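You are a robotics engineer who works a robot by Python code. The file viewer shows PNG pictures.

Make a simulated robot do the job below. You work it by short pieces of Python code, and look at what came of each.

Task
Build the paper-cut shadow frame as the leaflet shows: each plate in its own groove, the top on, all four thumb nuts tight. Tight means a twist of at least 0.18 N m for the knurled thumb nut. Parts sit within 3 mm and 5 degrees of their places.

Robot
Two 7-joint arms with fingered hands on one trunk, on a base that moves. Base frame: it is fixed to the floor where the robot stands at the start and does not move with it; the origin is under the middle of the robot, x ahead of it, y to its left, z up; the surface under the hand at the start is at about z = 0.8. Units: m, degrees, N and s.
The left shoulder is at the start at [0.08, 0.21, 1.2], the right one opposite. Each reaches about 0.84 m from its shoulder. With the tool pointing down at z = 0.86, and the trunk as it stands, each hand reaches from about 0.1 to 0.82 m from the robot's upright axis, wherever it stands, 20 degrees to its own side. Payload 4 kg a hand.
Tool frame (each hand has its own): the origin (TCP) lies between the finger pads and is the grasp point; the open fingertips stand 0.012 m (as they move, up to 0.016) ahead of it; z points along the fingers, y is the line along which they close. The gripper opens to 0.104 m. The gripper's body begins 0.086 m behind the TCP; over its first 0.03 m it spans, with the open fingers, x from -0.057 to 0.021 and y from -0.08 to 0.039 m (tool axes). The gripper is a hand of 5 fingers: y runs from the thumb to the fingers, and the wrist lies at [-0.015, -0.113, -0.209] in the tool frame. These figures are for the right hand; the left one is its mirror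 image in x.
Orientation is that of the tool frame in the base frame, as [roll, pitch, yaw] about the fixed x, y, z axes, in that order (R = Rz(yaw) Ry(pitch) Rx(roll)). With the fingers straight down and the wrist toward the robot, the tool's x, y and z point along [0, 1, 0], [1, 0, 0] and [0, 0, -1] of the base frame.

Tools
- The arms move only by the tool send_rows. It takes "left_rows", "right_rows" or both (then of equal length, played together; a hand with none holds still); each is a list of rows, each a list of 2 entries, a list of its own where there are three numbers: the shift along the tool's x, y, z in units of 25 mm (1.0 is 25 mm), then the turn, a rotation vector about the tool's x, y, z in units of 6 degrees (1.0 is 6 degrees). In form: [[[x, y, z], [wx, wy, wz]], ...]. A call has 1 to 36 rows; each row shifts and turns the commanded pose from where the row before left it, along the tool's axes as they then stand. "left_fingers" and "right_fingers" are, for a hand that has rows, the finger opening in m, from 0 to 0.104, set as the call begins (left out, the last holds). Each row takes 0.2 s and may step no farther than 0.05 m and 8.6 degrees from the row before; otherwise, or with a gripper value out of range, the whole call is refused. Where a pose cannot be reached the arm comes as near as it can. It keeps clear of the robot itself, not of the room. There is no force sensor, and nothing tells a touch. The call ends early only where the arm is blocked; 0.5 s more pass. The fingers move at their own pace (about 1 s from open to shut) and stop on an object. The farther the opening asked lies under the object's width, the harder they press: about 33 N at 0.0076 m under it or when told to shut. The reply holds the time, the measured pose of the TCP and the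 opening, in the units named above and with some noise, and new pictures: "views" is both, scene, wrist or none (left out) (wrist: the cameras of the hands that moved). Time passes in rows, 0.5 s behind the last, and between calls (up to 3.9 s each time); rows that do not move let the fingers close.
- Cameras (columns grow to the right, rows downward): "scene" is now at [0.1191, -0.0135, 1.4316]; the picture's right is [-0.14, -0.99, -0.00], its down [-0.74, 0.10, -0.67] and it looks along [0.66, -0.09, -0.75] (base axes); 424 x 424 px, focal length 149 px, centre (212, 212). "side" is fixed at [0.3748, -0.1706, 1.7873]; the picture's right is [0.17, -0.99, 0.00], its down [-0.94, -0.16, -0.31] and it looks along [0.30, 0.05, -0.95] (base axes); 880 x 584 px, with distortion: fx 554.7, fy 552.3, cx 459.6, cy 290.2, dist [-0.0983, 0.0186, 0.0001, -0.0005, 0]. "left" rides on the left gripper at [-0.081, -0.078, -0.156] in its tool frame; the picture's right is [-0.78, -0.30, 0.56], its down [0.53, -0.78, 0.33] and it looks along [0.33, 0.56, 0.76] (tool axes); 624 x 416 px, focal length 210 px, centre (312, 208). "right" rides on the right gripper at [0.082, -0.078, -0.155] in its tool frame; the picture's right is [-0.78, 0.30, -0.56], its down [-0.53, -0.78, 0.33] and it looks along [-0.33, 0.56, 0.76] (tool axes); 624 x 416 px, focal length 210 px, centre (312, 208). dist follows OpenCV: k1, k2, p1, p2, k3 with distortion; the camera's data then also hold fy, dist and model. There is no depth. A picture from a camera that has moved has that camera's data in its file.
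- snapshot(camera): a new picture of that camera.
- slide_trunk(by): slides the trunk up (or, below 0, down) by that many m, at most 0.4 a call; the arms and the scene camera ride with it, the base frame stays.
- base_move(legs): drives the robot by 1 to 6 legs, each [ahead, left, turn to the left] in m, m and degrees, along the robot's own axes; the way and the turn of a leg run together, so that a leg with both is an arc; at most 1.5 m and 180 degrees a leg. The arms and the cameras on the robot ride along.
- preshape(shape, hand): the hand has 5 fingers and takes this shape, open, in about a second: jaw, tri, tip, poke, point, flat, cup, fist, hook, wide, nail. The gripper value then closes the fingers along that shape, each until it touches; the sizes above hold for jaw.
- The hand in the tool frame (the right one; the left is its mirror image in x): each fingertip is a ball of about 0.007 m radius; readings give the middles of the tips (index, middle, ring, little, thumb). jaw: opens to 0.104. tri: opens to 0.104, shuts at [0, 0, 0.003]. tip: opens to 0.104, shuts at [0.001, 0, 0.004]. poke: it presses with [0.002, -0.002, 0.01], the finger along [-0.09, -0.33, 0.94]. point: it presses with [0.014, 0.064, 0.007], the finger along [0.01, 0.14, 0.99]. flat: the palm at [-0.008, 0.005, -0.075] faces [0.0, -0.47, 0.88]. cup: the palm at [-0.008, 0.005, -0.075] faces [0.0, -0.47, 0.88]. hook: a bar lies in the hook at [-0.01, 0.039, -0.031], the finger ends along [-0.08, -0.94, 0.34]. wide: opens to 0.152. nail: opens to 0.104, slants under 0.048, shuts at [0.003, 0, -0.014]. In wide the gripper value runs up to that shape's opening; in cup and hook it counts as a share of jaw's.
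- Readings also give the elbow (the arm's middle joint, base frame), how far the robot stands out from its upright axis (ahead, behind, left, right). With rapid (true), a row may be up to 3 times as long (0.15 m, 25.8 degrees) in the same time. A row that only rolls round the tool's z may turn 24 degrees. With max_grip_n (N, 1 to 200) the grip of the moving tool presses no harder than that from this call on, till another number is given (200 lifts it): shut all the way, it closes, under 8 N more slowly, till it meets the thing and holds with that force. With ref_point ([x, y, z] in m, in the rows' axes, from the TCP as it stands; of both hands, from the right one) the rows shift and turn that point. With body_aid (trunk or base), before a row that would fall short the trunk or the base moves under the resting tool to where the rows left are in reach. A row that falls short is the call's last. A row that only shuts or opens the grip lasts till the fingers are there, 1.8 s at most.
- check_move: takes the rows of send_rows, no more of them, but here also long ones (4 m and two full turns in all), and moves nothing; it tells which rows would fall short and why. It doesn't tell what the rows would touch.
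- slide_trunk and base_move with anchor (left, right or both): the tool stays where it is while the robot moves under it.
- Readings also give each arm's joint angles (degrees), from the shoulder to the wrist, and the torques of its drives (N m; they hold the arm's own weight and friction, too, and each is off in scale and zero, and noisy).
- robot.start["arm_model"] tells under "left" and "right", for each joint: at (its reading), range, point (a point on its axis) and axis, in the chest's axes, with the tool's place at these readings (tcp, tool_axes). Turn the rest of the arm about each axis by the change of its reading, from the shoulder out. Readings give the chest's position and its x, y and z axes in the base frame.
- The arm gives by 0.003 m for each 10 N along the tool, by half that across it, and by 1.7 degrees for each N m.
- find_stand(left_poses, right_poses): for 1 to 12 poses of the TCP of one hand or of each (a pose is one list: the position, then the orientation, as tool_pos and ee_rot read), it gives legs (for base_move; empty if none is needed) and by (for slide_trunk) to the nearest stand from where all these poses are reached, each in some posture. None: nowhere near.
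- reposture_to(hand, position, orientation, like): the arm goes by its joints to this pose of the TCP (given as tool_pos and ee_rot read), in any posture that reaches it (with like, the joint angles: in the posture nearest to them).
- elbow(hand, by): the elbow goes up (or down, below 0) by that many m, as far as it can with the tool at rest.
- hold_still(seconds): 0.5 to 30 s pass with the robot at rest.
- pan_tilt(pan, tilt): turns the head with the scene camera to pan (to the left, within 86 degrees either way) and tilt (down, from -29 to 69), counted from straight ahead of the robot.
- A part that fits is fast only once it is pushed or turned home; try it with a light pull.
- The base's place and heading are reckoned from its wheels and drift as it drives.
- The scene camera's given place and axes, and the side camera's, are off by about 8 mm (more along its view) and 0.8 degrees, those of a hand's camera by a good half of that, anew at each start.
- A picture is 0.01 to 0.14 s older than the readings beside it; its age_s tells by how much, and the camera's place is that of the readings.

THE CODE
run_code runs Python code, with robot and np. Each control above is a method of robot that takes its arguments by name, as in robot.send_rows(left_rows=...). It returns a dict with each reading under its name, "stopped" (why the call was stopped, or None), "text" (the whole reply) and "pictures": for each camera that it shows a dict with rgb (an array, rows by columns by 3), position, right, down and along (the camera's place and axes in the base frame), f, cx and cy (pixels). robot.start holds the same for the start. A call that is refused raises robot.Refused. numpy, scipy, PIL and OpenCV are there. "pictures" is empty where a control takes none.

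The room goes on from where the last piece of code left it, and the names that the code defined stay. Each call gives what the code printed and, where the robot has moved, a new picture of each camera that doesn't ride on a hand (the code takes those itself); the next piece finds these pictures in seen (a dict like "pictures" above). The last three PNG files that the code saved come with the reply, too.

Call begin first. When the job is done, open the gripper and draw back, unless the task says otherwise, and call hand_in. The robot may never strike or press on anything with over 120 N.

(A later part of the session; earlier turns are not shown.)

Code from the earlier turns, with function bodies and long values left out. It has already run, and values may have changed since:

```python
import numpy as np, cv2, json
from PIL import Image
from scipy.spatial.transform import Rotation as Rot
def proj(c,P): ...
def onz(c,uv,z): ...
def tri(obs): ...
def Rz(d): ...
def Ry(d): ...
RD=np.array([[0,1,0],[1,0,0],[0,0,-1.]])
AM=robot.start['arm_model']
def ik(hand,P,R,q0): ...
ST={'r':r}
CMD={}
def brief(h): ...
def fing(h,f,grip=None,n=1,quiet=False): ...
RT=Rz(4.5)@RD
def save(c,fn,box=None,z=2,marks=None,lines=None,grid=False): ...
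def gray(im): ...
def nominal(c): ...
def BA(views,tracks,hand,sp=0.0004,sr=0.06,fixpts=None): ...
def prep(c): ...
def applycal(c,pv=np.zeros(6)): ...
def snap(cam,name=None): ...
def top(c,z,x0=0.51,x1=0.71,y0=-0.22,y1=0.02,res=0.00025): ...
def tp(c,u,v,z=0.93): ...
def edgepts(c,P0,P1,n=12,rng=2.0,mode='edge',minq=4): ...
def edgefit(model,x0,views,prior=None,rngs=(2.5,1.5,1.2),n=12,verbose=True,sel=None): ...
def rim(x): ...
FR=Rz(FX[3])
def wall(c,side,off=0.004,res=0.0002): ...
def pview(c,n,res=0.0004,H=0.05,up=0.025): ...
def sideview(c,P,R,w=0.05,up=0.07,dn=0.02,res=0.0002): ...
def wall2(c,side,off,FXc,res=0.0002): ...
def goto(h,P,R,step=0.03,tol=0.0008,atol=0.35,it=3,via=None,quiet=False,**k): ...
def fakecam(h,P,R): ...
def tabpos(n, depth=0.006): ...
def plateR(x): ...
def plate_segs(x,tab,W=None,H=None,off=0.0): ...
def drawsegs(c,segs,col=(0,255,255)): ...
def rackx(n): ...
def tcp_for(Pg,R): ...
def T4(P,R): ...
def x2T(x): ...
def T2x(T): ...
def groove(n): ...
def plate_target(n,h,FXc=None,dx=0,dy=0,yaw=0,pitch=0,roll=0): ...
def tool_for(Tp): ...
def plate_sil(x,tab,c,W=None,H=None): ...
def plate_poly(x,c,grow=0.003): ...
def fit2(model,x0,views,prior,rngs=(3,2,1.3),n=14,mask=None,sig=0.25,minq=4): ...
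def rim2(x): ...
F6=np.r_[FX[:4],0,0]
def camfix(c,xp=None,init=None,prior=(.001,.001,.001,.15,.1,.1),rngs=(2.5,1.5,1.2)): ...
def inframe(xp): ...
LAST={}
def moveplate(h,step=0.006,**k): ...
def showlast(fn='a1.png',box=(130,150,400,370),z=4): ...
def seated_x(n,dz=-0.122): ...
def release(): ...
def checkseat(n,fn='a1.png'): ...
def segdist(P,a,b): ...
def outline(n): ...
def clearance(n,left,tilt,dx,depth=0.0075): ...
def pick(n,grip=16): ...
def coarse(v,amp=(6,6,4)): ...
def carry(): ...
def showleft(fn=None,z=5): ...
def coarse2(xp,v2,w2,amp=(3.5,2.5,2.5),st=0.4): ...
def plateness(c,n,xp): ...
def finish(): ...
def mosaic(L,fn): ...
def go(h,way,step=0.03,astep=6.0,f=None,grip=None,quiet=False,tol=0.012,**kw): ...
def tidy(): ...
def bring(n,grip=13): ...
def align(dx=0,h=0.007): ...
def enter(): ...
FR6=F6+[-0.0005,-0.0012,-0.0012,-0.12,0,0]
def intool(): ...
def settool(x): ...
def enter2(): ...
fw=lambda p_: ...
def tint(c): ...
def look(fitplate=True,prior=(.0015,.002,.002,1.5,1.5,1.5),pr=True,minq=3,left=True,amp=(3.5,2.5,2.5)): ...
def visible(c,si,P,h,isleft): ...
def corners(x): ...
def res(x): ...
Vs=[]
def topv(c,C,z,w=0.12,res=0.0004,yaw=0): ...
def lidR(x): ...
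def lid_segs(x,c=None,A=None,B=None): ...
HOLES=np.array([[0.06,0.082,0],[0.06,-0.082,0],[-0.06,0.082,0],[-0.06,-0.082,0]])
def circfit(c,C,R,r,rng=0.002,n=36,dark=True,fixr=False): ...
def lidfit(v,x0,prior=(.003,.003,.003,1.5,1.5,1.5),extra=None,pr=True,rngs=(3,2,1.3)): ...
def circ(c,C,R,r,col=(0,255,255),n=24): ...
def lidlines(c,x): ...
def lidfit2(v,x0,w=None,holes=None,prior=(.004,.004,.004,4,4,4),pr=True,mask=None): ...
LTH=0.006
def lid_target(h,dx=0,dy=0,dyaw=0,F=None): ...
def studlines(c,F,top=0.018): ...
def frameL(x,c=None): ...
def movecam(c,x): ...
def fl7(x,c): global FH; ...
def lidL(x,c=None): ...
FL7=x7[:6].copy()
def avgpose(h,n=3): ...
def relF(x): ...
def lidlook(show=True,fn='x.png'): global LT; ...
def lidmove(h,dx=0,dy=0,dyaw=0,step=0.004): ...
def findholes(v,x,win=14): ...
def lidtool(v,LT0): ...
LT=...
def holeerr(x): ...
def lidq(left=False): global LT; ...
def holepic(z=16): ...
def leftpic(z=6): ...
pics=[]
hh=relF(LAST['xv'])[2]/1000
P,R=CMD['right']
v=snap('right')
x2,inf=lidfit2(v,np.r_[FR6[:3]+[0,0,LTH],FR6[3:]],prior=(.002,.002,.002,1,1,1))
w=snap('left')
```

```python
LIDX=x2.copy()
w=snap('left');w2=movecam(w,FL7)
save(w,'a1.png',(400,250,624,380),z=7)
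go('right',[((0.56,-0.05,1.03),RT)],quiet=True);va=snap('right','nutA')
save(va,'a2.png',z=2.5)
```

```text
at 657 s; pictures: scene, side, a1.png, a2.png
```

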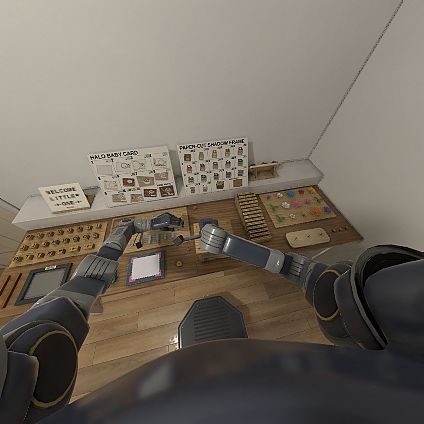

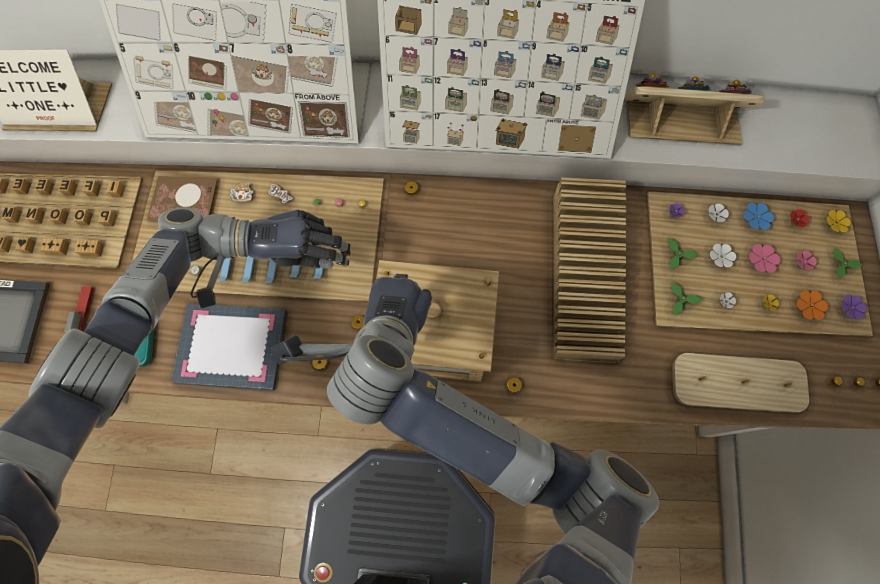

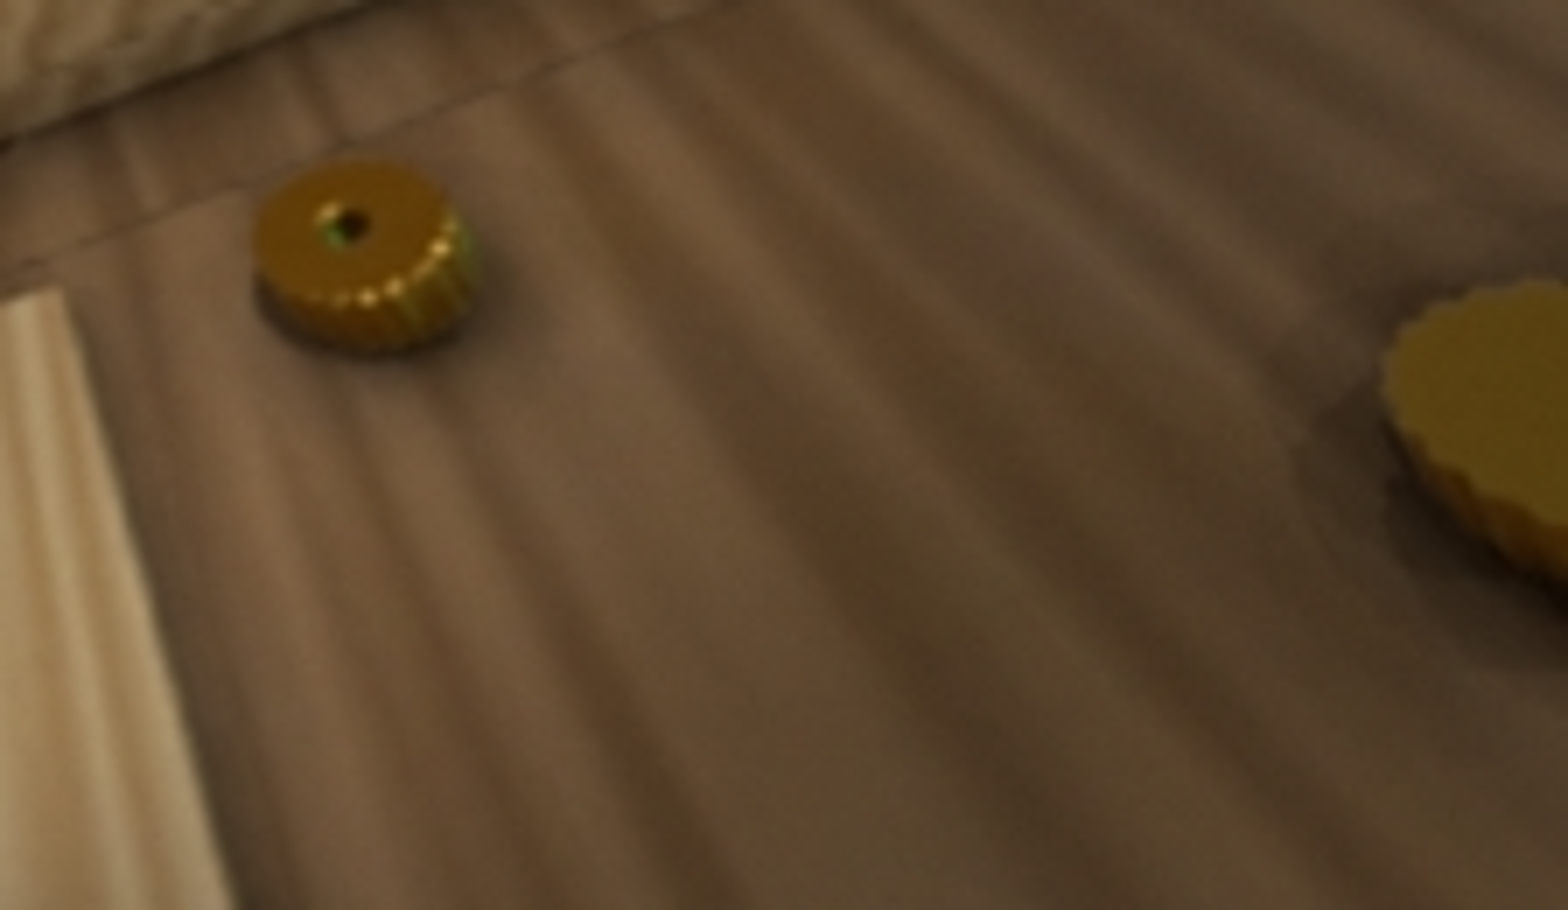

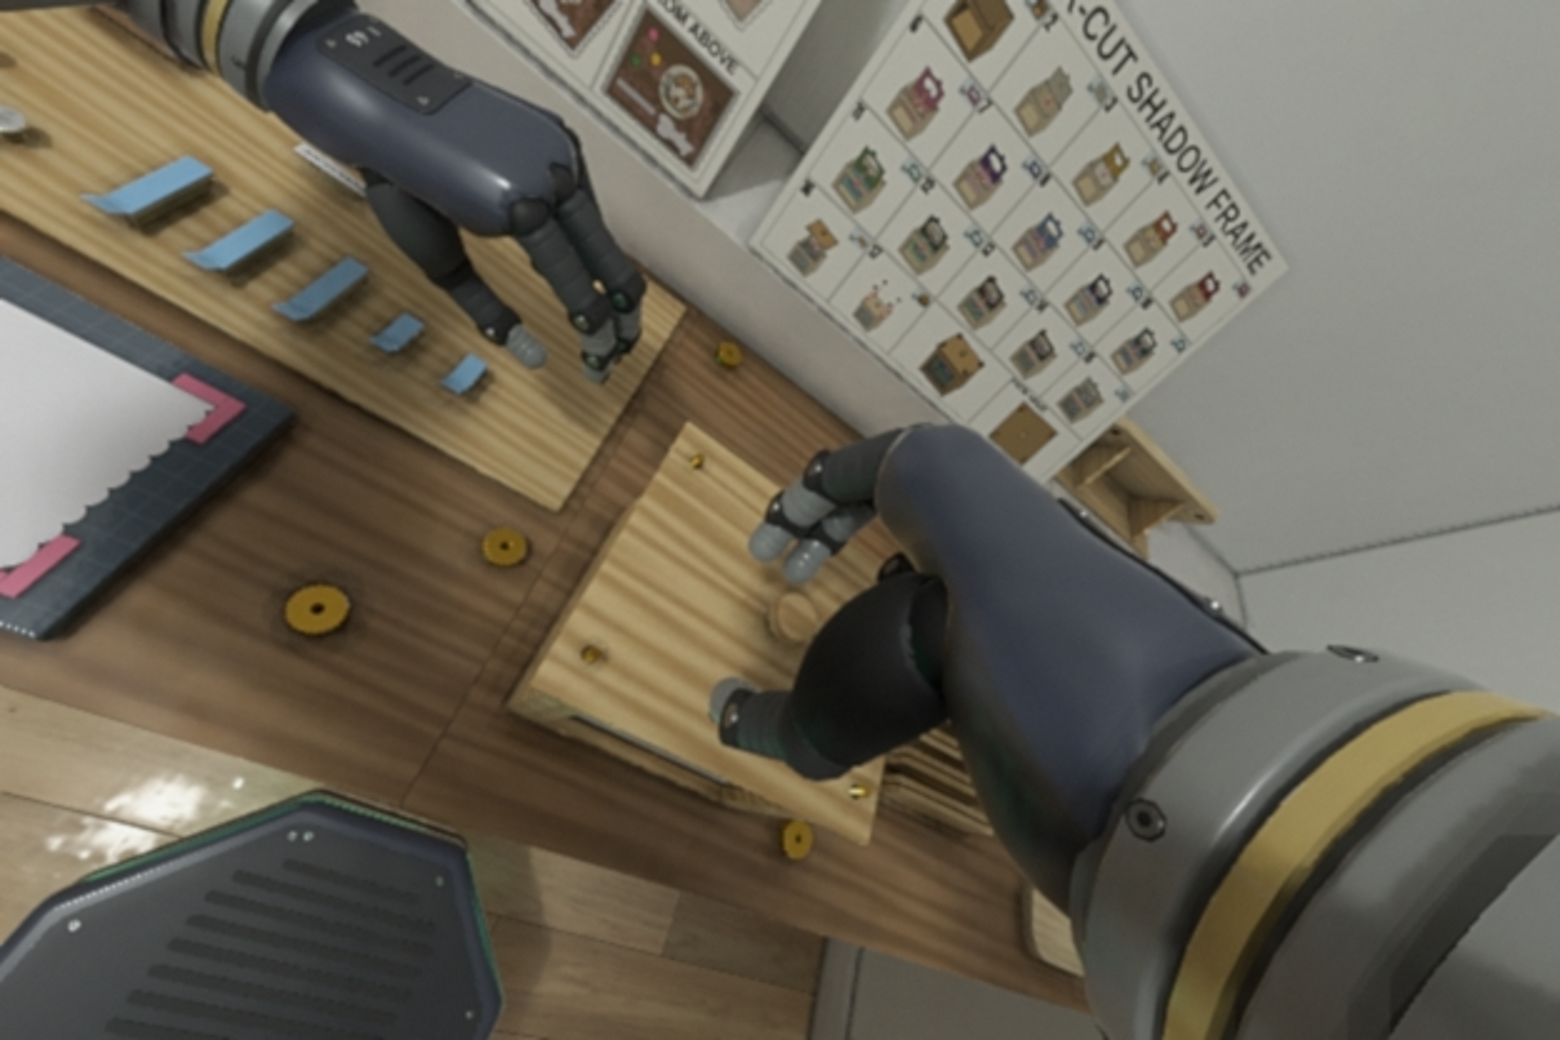

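```python
NUT0={}
for k,uv in dict(L2=(317/2.5,609/2.5),L1=(505/2.5,546/2.5),B=(728/2.5,352/2.5),R=(797/2.5,839/2.5)).items():
    NUT0[k]=onz(va,uv,0.812);print(k,NUT0[k].round(4))
print(tri([(va,(505/2.5,546/2.5)),(w2,(400+348/7,250+222/7))]))
def brass(c):
    im=c['rgb'].astype(np.float32);d=dict(c);m=(im[...,0]+im[...,1]-2*im[...,2])/(im.sum(2)+30)*300
    d['rgb']=np.repeat(m[...,None],3,2).astype(np.float32);d.pop('f32',None);return d
for vv in Vs+[va]:
    for z in (0.810,0.812,0.814):
        o=circfit(brass(vv),np.r_[NUT0['B'][:2],z],np.eye(3),0.0145,rng=0.005,dark=False)
        h=circfit(vv,np.r_[o[0][:2],z],np.eye(3),0.0025,rng=0.002,dark=True)
        print(z,o[0].round(4),round(o[1]*2000,1),h and (h[0].round(4),round(h[1]*2000,1)))
P=NUT0['L1'];A=[]
for th in (0.010,0.012,0.014):
    P1=onz(w2,(400+348/7,250+222/7),0.8005+th)
    A.append(save(w2,None,(428,264,478,308),z=12,lines=circ(w2,P1,np.eye(3),0.015)+circ(w2,P1-[0,0,th],np.eye(3),0.015,(255,0,255))))
mosaic(A,'a1.png')
```

```text
L2 [0.5165 0.1008 0.812 ]
L1 [0.6016 0.0486 0.812 ]
B [0.8878 0.009  0.812 ]
R [ 0.5341 -0.2472  0.812 ]
(array([0.6014, 0.0486, 0.8123]), [array([-0.,  0.]), array([-0.1, -0. ])])
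0.81 [0.887  0.0057 0.81  ] 27.5 (array([0.8901, 0.0078, 0.81  ]), np.float64(5.6))
0.812 [0.8885 0.0058 0.812 ] 30.0 (array([0.8893, 0.0066, 0.812 ]), np.float64(5.6))
0.814 [0.8879 0.005  0.814 ] 30.3 (array([0.8883, 0.0055, 0.814 ]), np.float64(5.5))
0.81 [0.8897 0.008  0.81  ] 29.4 (array([0.8898, 0.0086, 0.81  ]), np.float64(5.8))
0.812 [0.8891 0.0072 0.812 ] 29.0 (array([0.8891, 0.0075, 0.812 ]), np.float64(5.8))
0.814 [0.8884 0.0061 0.814 ] 28.8 (array([0.8884, 0.0064, 0.814 ]), np.float64(5.7))
0.81 [0.8898 0.0079 0.81  ] 29.9 (array([0.8896, 0.0084, 0.81  ]), np.float64(6.1))
0.812 [0.8891 0.0072 0.812 ] 29.6 (array([0.889 , 0.0077, 0.812 ]), np.float64(6.0))
0.814 [0.8885 0.0065 0.814 ] 29.4 (array([0.8884, 0.0069, 0.814 ]), np.float64(6.0))
0.81 [0.887  0.0057 0.81  ] 28.2 (array([0.89  , 0.0083, 0.81  ]), np.float64(4.6))
0.812 [0.8855 0.0049 0.812 ] 27.6 (array([0.8886, 0.0074, 0.812 ]), np.float64(4.6))
0.814 [0.8871 0.0066 0.814 ] 32.8 (array([0.8882, 0.0062, 0.814 ]), np.float64(5.6))
0.81 [0.8854 0.006  0.81  ] 28.1 (array([0.8873, 0.0058, 0.81  ]), np.float64(7.3))
0.812 [0.8914 0.0076 0.812 ] 28.7 (array([0.89  , 0.0072, 0.812 ]), np.float64(6.5))
0.814 [0.8867 0.0102 0.814 ] 32.3 (array([0.8861, 0.0078, 0.814 ]), np.float64(6.1))
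at 657 s; pictures: a1.png
```

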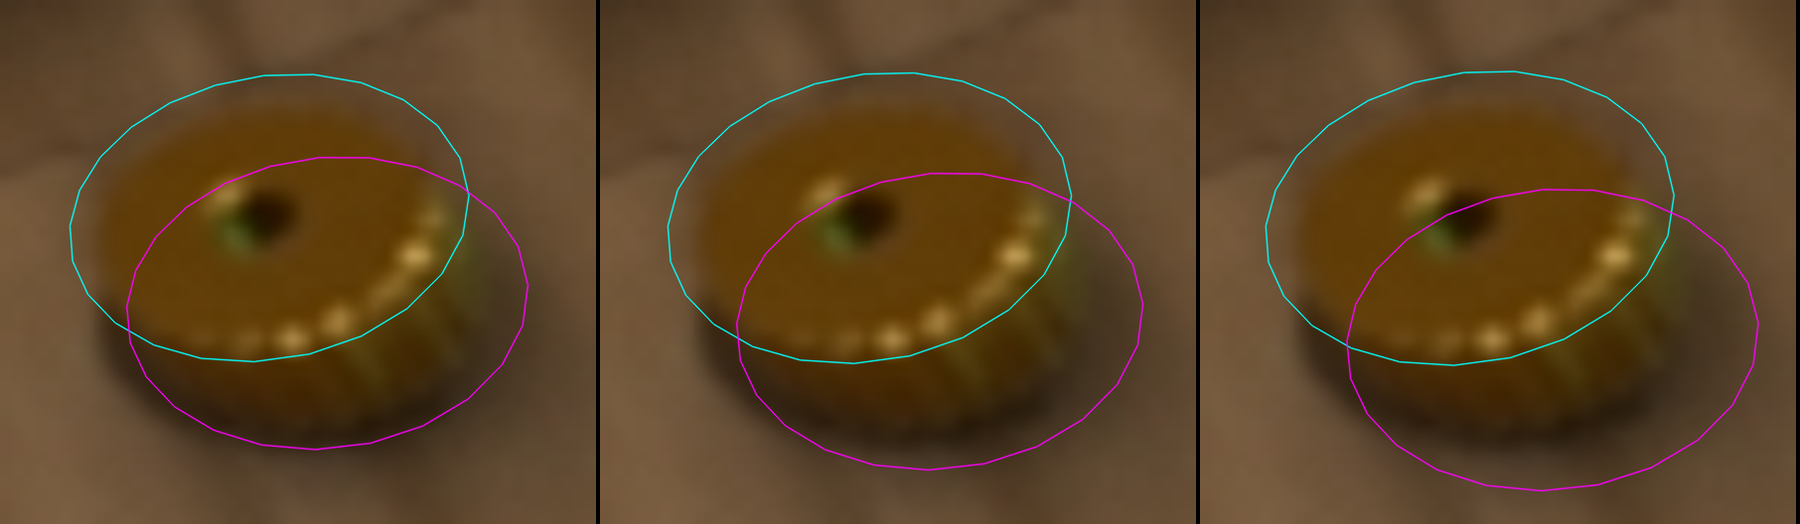

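```python
am=robot.start['arm_model']['right'];print(am)
print(ST['r']['chest position'],ST['r']['chest axes'],ST['r']['right_joint torques'],ST['r']['trunk travel left (down, up)'])
save(Vs[2],'a1.png',(0,0,330,260),z=4);save(Vs[0],'a2.png',(0,0,330,260),z=4)
```

```text
{'at': [51.3, 70.89, -28.63, 99.99, 52.38, -115.46, 12.93], 'range': [[-107.0, 107.0], [-66.0, 124.0], [-147.0, 147.0], [2.0, 147.0], [-164.0, 164.0], [-115.0, 115.0], [-172.0, 172.0]], 'point': [[0.0764, -0.2084, 0.0706], [0.0766, -0.2085, 0.0006], [0.1298, -0.2749, -0.0286], [0.243, -0.4314, -0.1135], [0.2717, -0.3976, -0.026], [0.3615, -0.3561, 0.1524], [0.4039, -0.3562, 0.0967]], 'axis': [[0.0029, -0.0013, -1.0], [-0.7805, -0.6252, -0.0014], [0.5917, -0.7379, -0.3247], [-0.5883, -0.6706, 0.4519], [0.4402, 0.2032, 0.8746], [0.1782, -0.9744, 0.1368], [0.6054, -0.001, -0.7959]], 'slides': [False, False, False, False, False, False, False], 'tcp': [0.4759, -0.3414, -0.0563], 'tool_axes': [[0.0, 1.0, -0.0013], [1.0, 0.0, 0.0045], [0.0045, -0.0013, -1.0]]}
[0.1566, -0.0513, 1.3943] [[0.9968, 0.0804, -0.0026], [-0.0804, 0.9968, -0.0004], [0.0026, 0.0006, 1.0]] [0.37, 5.27, 2.49, 4.78, -0.82, 0.21, 0.18] [-0.77, 0.07]
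at 657 s; pictures: a1.png, a2.png
```

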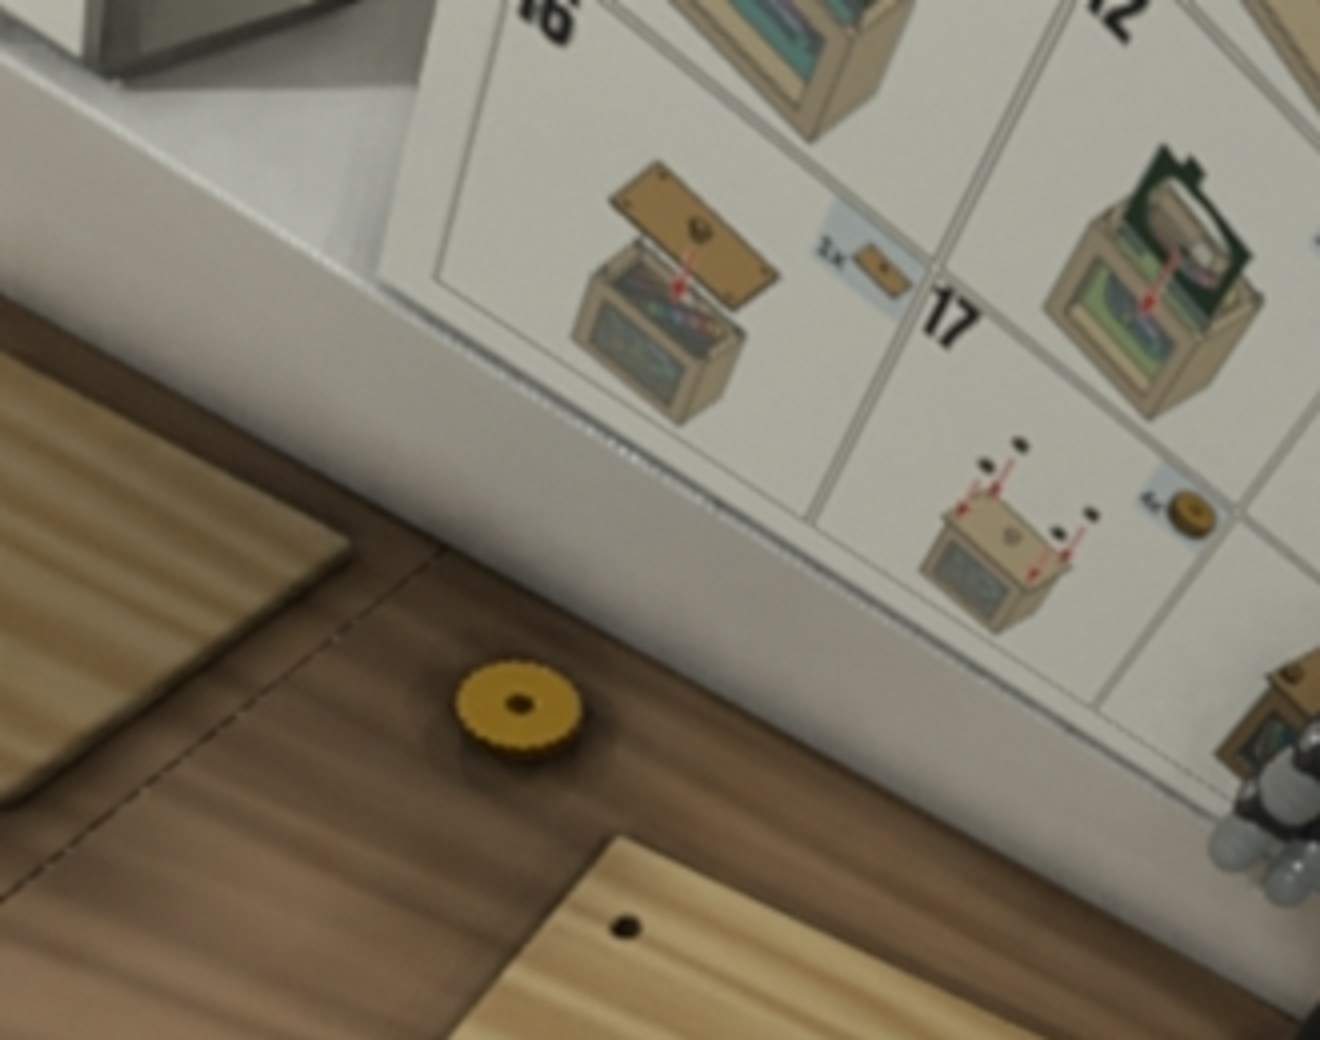

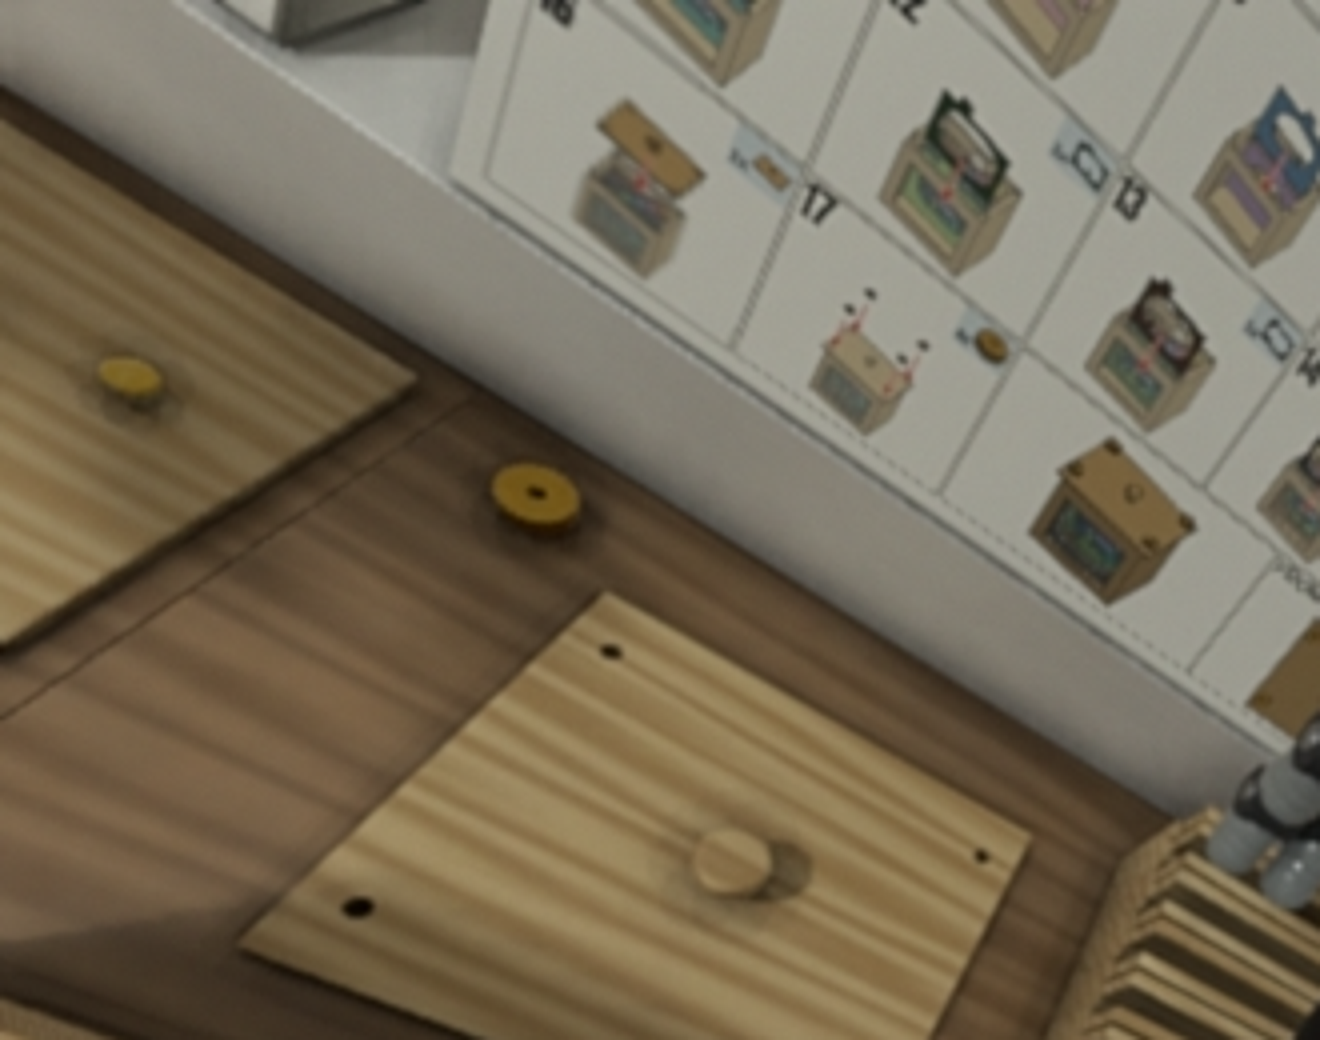

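```python
print('leaflet corner',tri([(Vs[2],(380/4,277/4)),(Vs[0],(452/4,178/4))]))
print('ledge foot',tri([(Vs[2],(445/4,548/4)),(Vs[0],(470/4,397/4))]),onz(Vs[2],(1200/4,955/4),0.8))
print('leaflet 2 foot',tri([(Vs[2],(100/4,78/4)),(Vs[0],(285/4,45/4))]))
print('board corner',tri([(Vs[2],(352/4,542/4)),(Vs[0],(417/4,377/4))]))
print('17 cross',tri([(Vs[2],(935/4,270/4)),(Vs[0],(808/4,165/4))]))
def tochest(P,R,dz=0):
    C=np.array(ST['r']['chest position'])+[0,0,dz];A=np.array(ST['r']['chest axes']).T;return A.T@(np.array(P)-C),A.T@R
def fromchest(p,dz=0):
    C=np.array(ST['r']['chest position'])+[0,0,dz];A=np.array(ST['r']['chest axes']).T;return C+A@p
def yawscan(h,P,q0,dz=0,y0=0):
    out={}
    for sg in (1,-1):
        q=np.array(q0,float)
        for y in np.arange(y0,y0+sg*200,sg*10):
            q,e=ik(h,*tochest(P,Rz(y)@RD,dz),q)
            if e>1: break
            out[int(y)]=q.round()
    return out
SN=['BL','BR','FL','FR']
for dz in (0,-0.08):
  for h,q0 in (('right',[50,35,-90,100,5,-70,45]),('left',[-50,35,90,100,-5,-70,-45])):
    print(AM[h]['range'][0],AM[h]['at']) if dz==0 else None
    for nme,hh in zip(SN,HOLES):
        o=yawscan(h,fw(hh+[0,0,0.025]),q0,dz);print(dz,h,nme,(min(o),max(o)) if o else None)
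```

```text
leaflet corner (array([0.9259, 0.0597, 0.889 ]), [array([1.4, 0.9]), array([-0.9, -0.7])])
ledge foot (array([0.9331, 0.0759, 0.7653]), [array([-1.2, -0.3]), array([0.8, 0.3])]) [ 0.9548 -0.2133  0.8   ]
leaflet 2 foot (array([0.9152, 0.0959, 0.9032]), [array([0.9, 1. ]), array([-0.5, -0.6])])
board corner (array([0.9054, 0.0688, 0.8014]), [array([0.3, 0.1]), array([-0.2, -0.1])])
17 cross (array([ 0.9724, -0.0267,  0.9542]), [array([ 0.4, -0.7]), array([-0.2,  0.5])])
[-107.0, 107.0] [51.3, 70.89, -28.63, 99.99, 52.38, -115.46, 12.93]
0 right BL (-100, 150)
0 right BR (-160, 190)
0 right FL (-150, 190)
0 right FR (-100, 190)
[-107.0, 107.0] [-30.08, 75.51, 19.89, 84.48, -33.83, -115.51, -8.21]
0 left BL (-140, 110)
0 left BR (-100, 50)
0 left FL (-190, 160)
0 left FR (-160, 80)
-0.08 right BL (-130, 170)
-0.08 right BR (-170, 190)
-0.08 right FL (-160, 190)
-0.08 right FR (-190, 190)
-0.08 left BL (-170, 140)
-0.08 left BR (-120, 60)
-0.08 left FL (-190, 170)
-0.08 left FR (-180, 110)
at 657 s; pictures: none, as the robot has not moved
```

```python
go('right',[((0.55,-0.26,1.03),RT)],quiet=True);vb=snap('right')
go('right',[((0.50,-0.28,0.99),RT)],quiet=True);vc_=snap('right')
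print(brief('right'),ST['r']['right_elbow'])
save(vb,'a1.png',(100,80,500,416),z=3);save(vc_,'a2.png',(100,80,500,416),z=3)
```

```text
right t=660.7 P=[ 0.4989 -0.281   0.9882] e=[179.8, -0.1, 94.1] err(mm)=[-1.1 -1.  -1.8] [ 0.1 -0.2 -0.4] w=0.0454 q=[101.3, 64.8, -139.9, 124.4, 2.9, -48.2, 63.7] chest z=1.3949 [0.202, -0.5322, 1.2847]
at 661 s; pictures: scene, side, a1.png, a2.png
```

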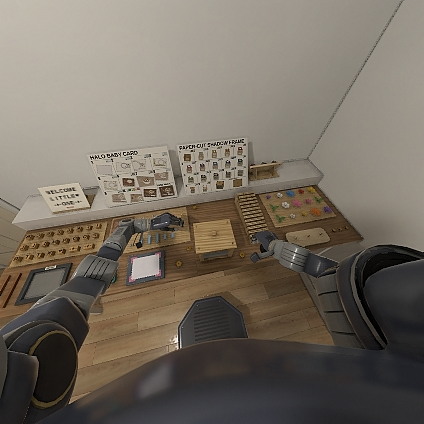

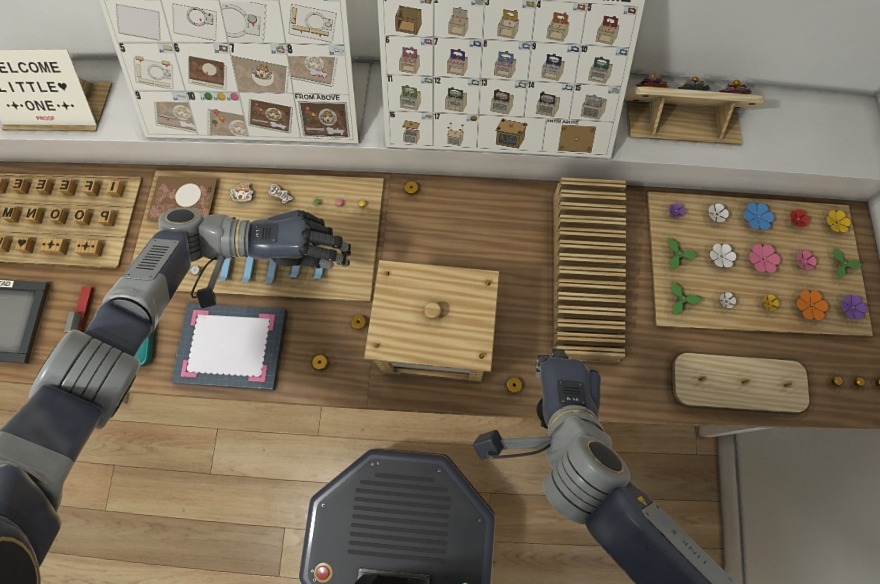

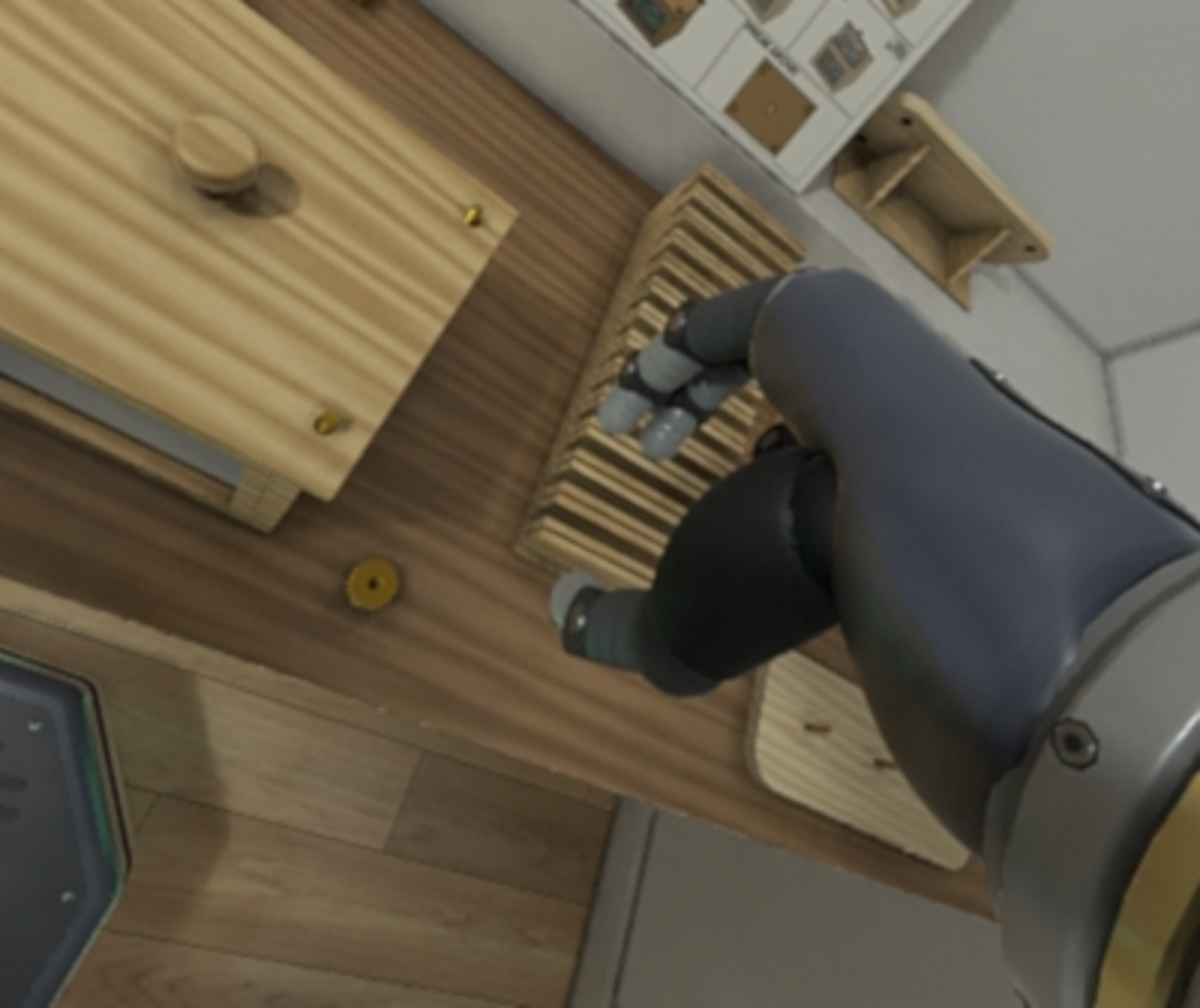

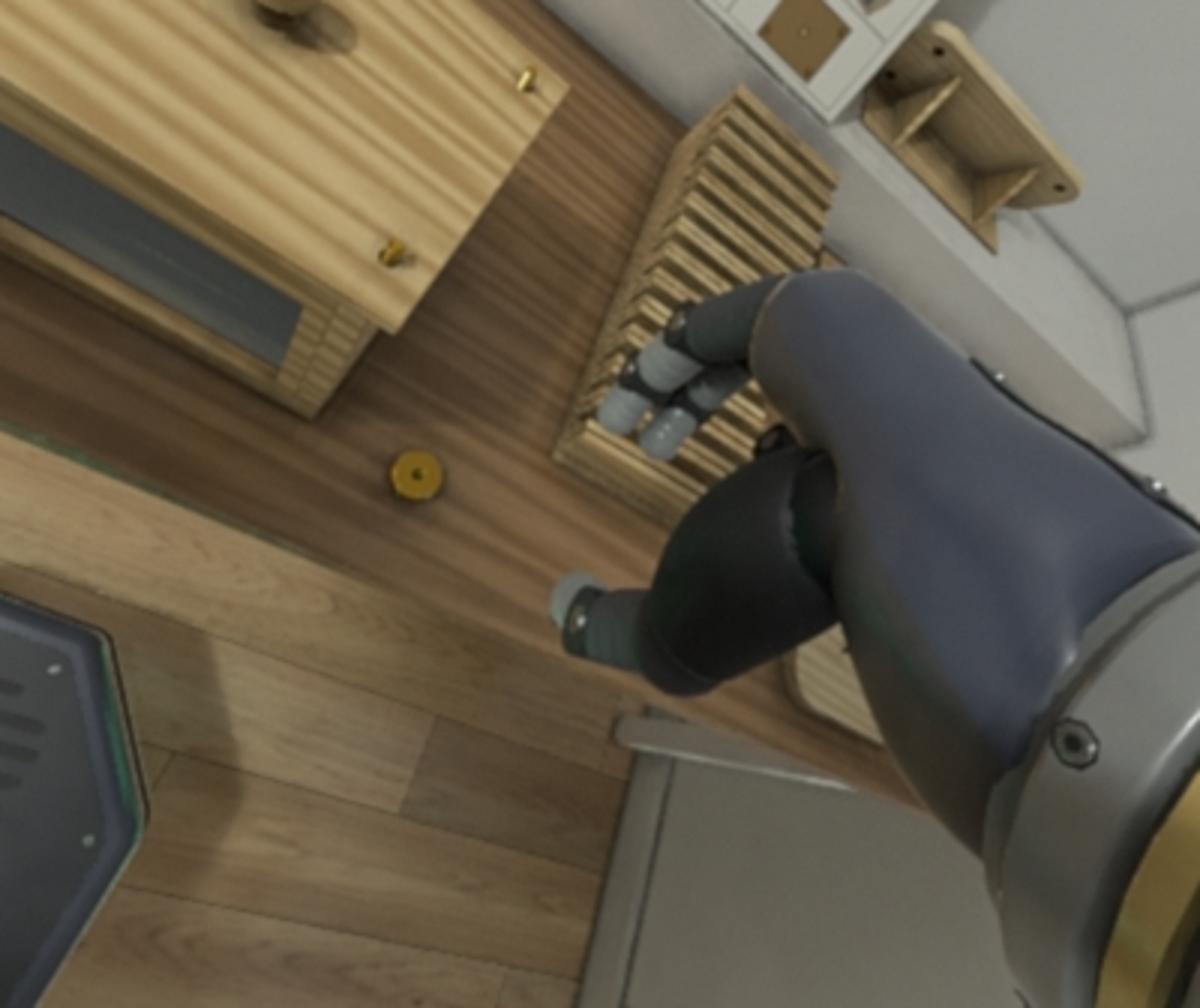

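```python
print('rack corner',tri([(vb,(100+515/3,80+548/3)),(vc_,(100+555/3,80+457/3))]))
o=tri([(vb,(100+374/3,80+584/3)),(vc_,(100+417/3,80+474/3))]);print('nut',o,onz(vb,(100+374/3,80+584/3),0.812),onz(vc_,(100+417/3,80+474/3),0.812))
Pn=onz(vc_,(100+417/3,80+474/3),0.812)
go('right',[((Pn[0]-0.01,Pn[1]-0.005,0.98),RT),((Pn[0]-0.005,Pn[1]-0.003,0.86),RT,0.02)],f=0.045);vd=snap('right')
goto('right',(Pn[0],Pn[1],0.835),RT,step=0.01,it=1);ve=snap('right')
A=[]
for c in (vd,ve):
    uv=proj(c,Pn)[0];A.append(save(c,None,(*(uv-28),*(uv+28)),z=14,lines=circ(c,Pn,np.eye(3),0.013)+circ(c,Pn-[0,0,0.012],np.eye(3),0.013,(255,0,255))))
B=[save(c,None,(*(proj(c,Pn)[0]-28),*(proj(c,Pn)[0]+28)),z=14) for c in (vd,ve)]
mosaic(A,'a1.png');mosaic(B,'a2.png')
```

```text
rack corner (array([ 0.5981, -0.3142,  0.7968]), [array([0.1, 0. ]), array([-0.1, -0. ])])
nut (array([ 0.5343, -0.2468,  0.8145]), [array([-0.3, -0.1]), array([0.3, 0.1])]) [ 0.5349 -0.2478  0.812 ] [ 0.5351 -0.2466  0.812 ]
right t=662.9 P=[ 0.5296 -0.2495  0.8579] e=[179.8, -0.1, 94.3] err(mm)=[-0.5  0.1 -2.1] [ 0.1 -0.2 -0.2] w=0.0454 q=[92.9, 46.1, -143.5, 96.7, -12.2, -39.9, 72.6] chest z=1.3953
0 right t=664.4 P=[ 0.5353 -0.2477  0.8357] e=[179.8, 0.0, 94.1] err(mm)=[ 0.2 -1.1  0.7] [ 0.  -0.2 -0.4] w=0.0454 q=[91.9, 42.9, -142.6, 91.4, -13.8, -37.6, 73.0] chest z=1.3953
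at 664 s; pictures: scene, side, a1.png, a2.png
```

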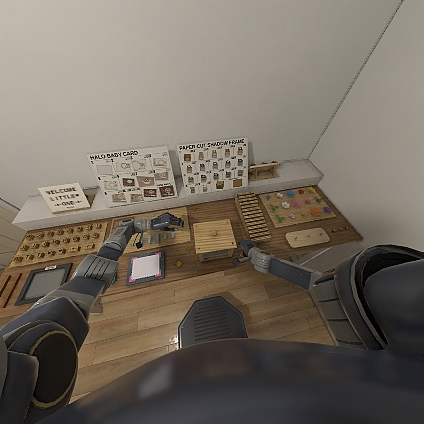

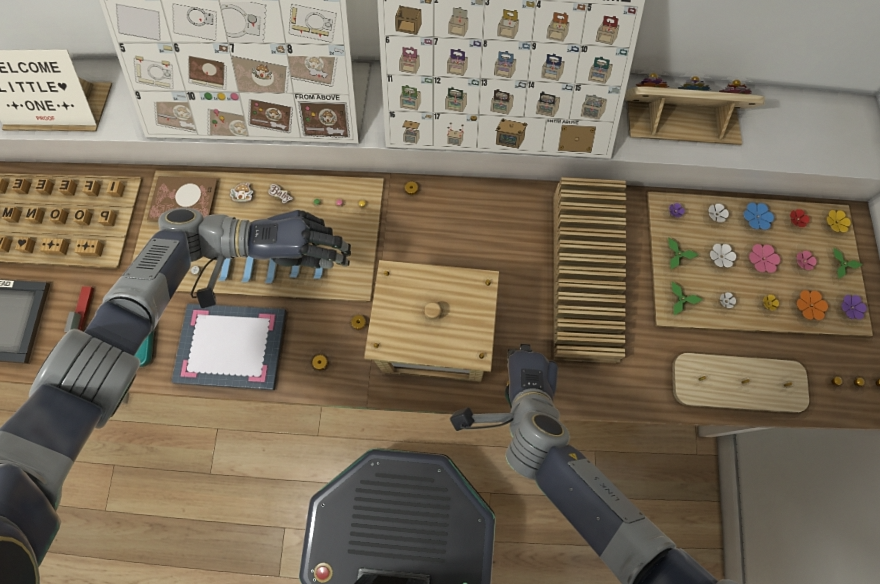

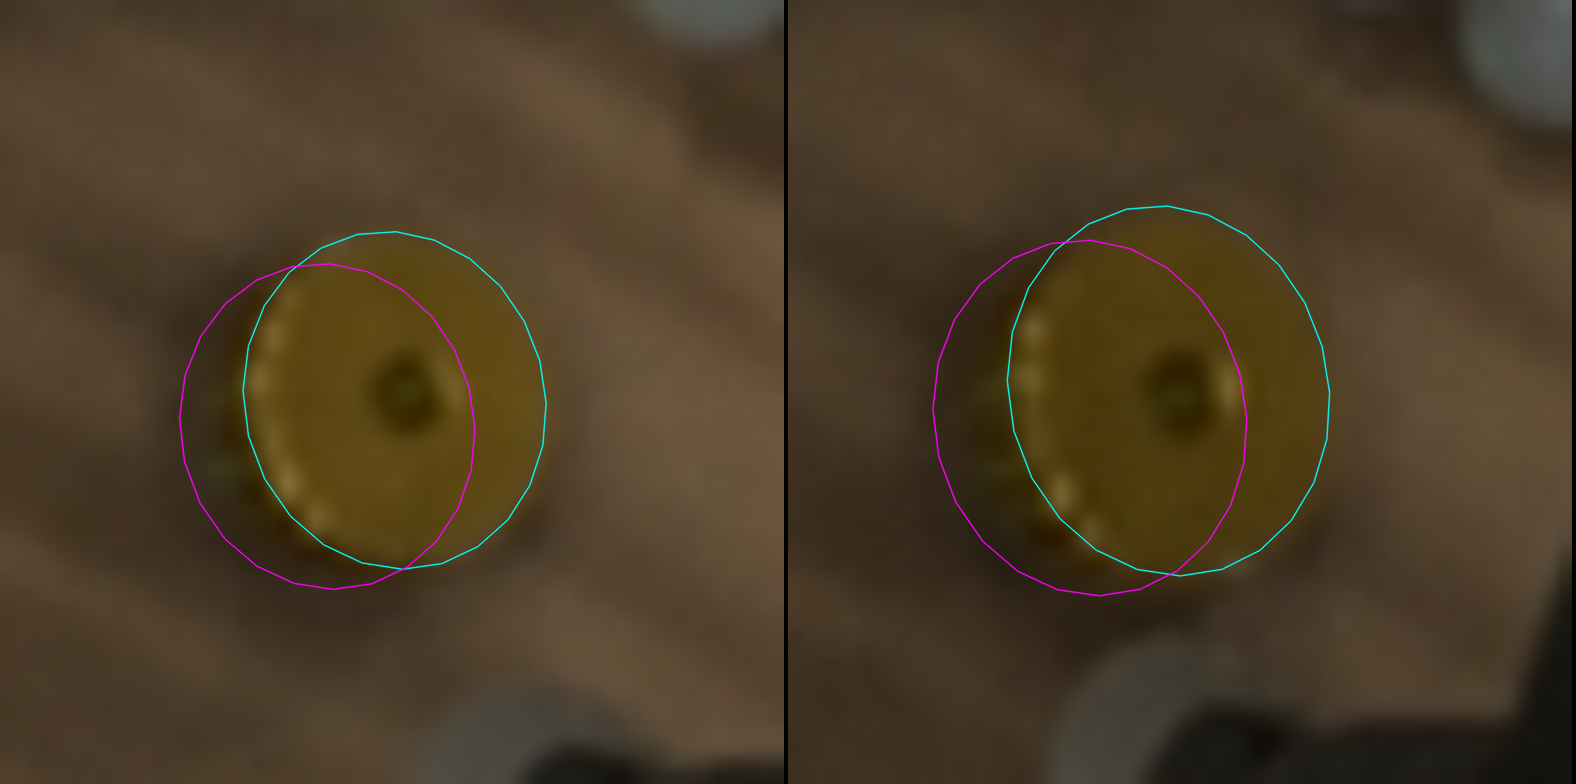

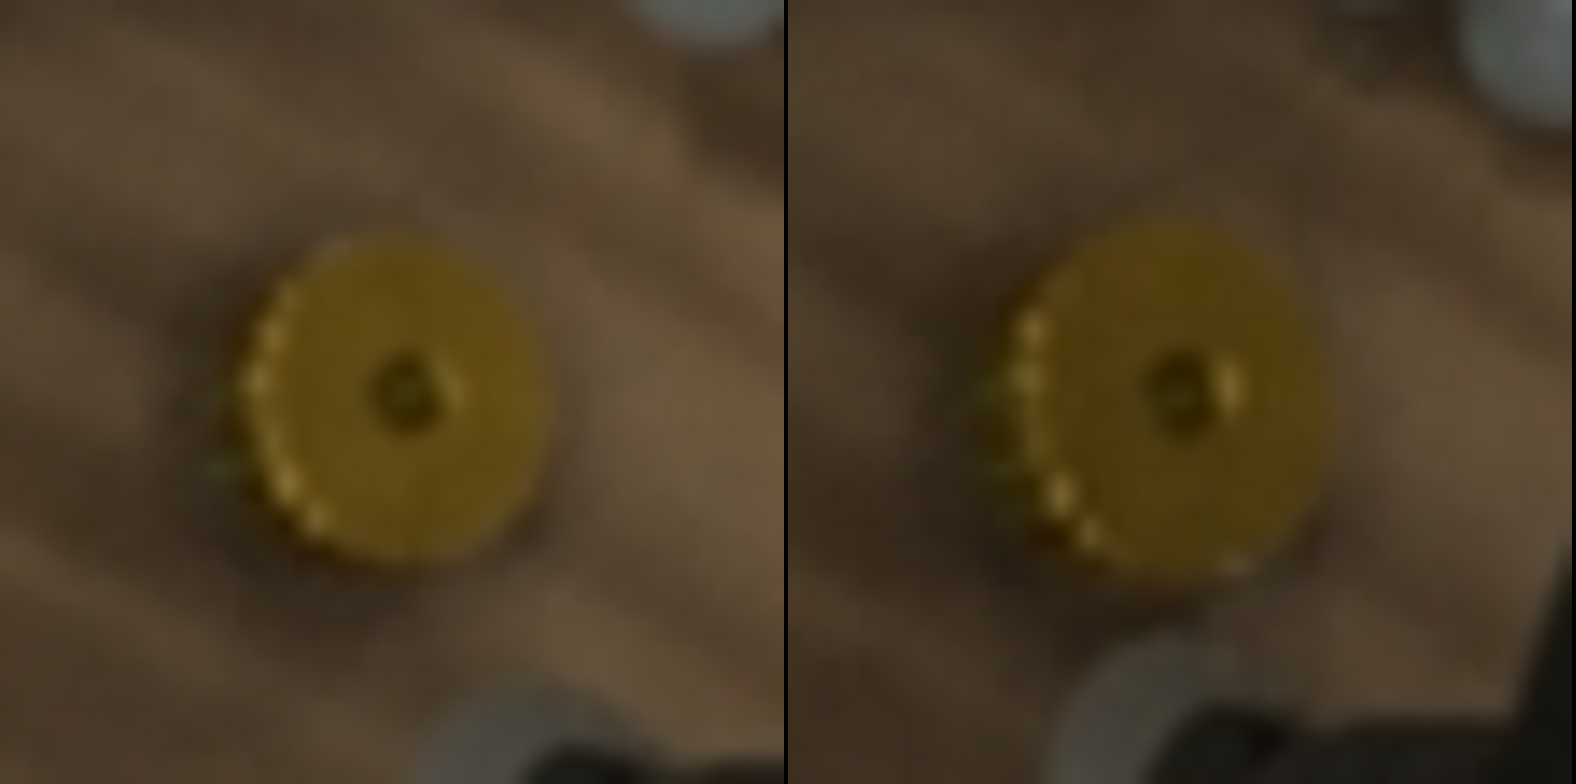

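```python
NR,NH=0.013,0.012
def RN(yaw,tilt=-3): return Rz(yaw)@Ry(tilt)@RD
def darkspot(c,uv,win=4.0,sig=1.1):
    g=c['rgb'].astype(np.float32)[...,:2].mean(2);x0,y0=np.round(np.array(uv)).astype(int)-16
    s=np.log(g[y0:y0+32,x0:x0+32]+5);s=cv2.resize(s,None,fx=8,fy=8,interpolation=cv2.INTER_CUBIC)
    d=cv2.GaussianBlur(s,(0,0),sig*8*1.3)-cv2.GaussianBlur(s,(0,0),sig*8*2.8)
    yy,xx=np.mgrid[:256,:256];U=x0+(xx+.5)/8;V=y0+(yy+.5)/8;d[(U-uv[0])**2+(V-uv[1])**2>win**2]=9
    j=np.unravel_index(d.argmin(),d.shape);return np.array([U[j],V[j]]),d[j]
def nutxy(c,P,z=None,win=4):
    uv,q=darkspot(c,proj(c,P)[0],win);return onz(c,uv,P[2] if z is None else z),q
def nutlines(c,P,R=None,H=0.009):
    R=np.eye(3) if R is None else R
    return circ(c,P,R,NR)+circ(c,P-R[:,2]*H,R,NR,(255,0,255))+circ(c,P,R,0.0028,(0,255,0),12)
def nutpic(c,P,R=None,w=34,z=11,extra=[],raw=False):
    uv=proj(c,P)[0];A=save(c,None,(*(uv-w),*(uv+w)),z=z,lines=None if raw else nutlines(c,P,R)+extra);return np.clip(255*(A/255.)**0.75,0,255).astype(np.uint8)
print([nutxy(c,Pn) for c in (vb,vc_,vd,ve)])
NOFF=np.array([0.0,0.0008,0.0])   # nut's axis in the tool frame
def servo_nut(h,Pn,R,dz,it=3,tol=0.0007,step=0.005):
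    """TCP dz over the nut's top, nut on the grip's axis; Pn follows the picture"""
    for k in range(it+1):
        c=snap(h);Pn,q=nutxy(c,Pn);d=Pn+[0,0,dz]-R@NOFF-c['Pt'];ea=np.degrees(Rot.from_matrix(R@c['Rt'].T).magnitude())
        print(' servo',(d*1000).round(1),round(ea,2),'q',round(float(q),3))
        if (np.linalg.norm(d)<tol and ea<0.7) or k==it: break
        CMD[h]=(c['Pt'],c['Rt']);go(h,[(c['Pt']+d,R)],step=step,astep=3,quiet=True)
    return Pn,c
Pn,c=servo_nut('right',np.r_[Pn[:2],0.812],RN(4.5),0.006,it=1)
Pn,c=servo_nut('right',Pn,RN(4.5),0.0005,it=3)
print(Pn,c['tips']@c['Rt'].T+c['Pt']-Pn)
mosaic([nutpic(c,Pn,w=50,z=8)],'x.png')
```

```text
[(array([ 0.5346, -0.2473,  0.812 ]), np.float32(-0.23924685)), (array([ 0.5346, -0.2468,  0.812 ]), np.float32(-0.18013859)), (array([ 0.5351, -0.2472,  0.812 ]), np.float32(-0.20038891)), (array([ 0.5352, -0.247 ,  0.812 ]), np.float32(-0.18969274))]
 servo [ -0.9  -0.  -17.8] 2.8 q -0.19
 servo [ 0.6 -0.8  1.8] 0.23 q -0.184
 servo [ 0.6 -0.8 -3.7] 0.23 q -0.178
 servo [-1.1 -1.6 -1. ] 0.2 q -0.175
 servo [ 0.9  1.4 -0.6] 0.14 q -0.189
 servo [-0.4 -1.5 -1. ] 0.18 q -0.164
[ 0.5348 -0.2483  0.812 ] [[ 0.0284  0.0132 -0.0017]
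 [ 0.0313 -0.0059 -0.0009]
 [-0.0082 -0.0241  0.0565]
 [-0.0087 -0.0353  0.0633]
 [-0.03   -0.0019 -0.0035]]
at 668 s; pictures: scene, side, x.png
```

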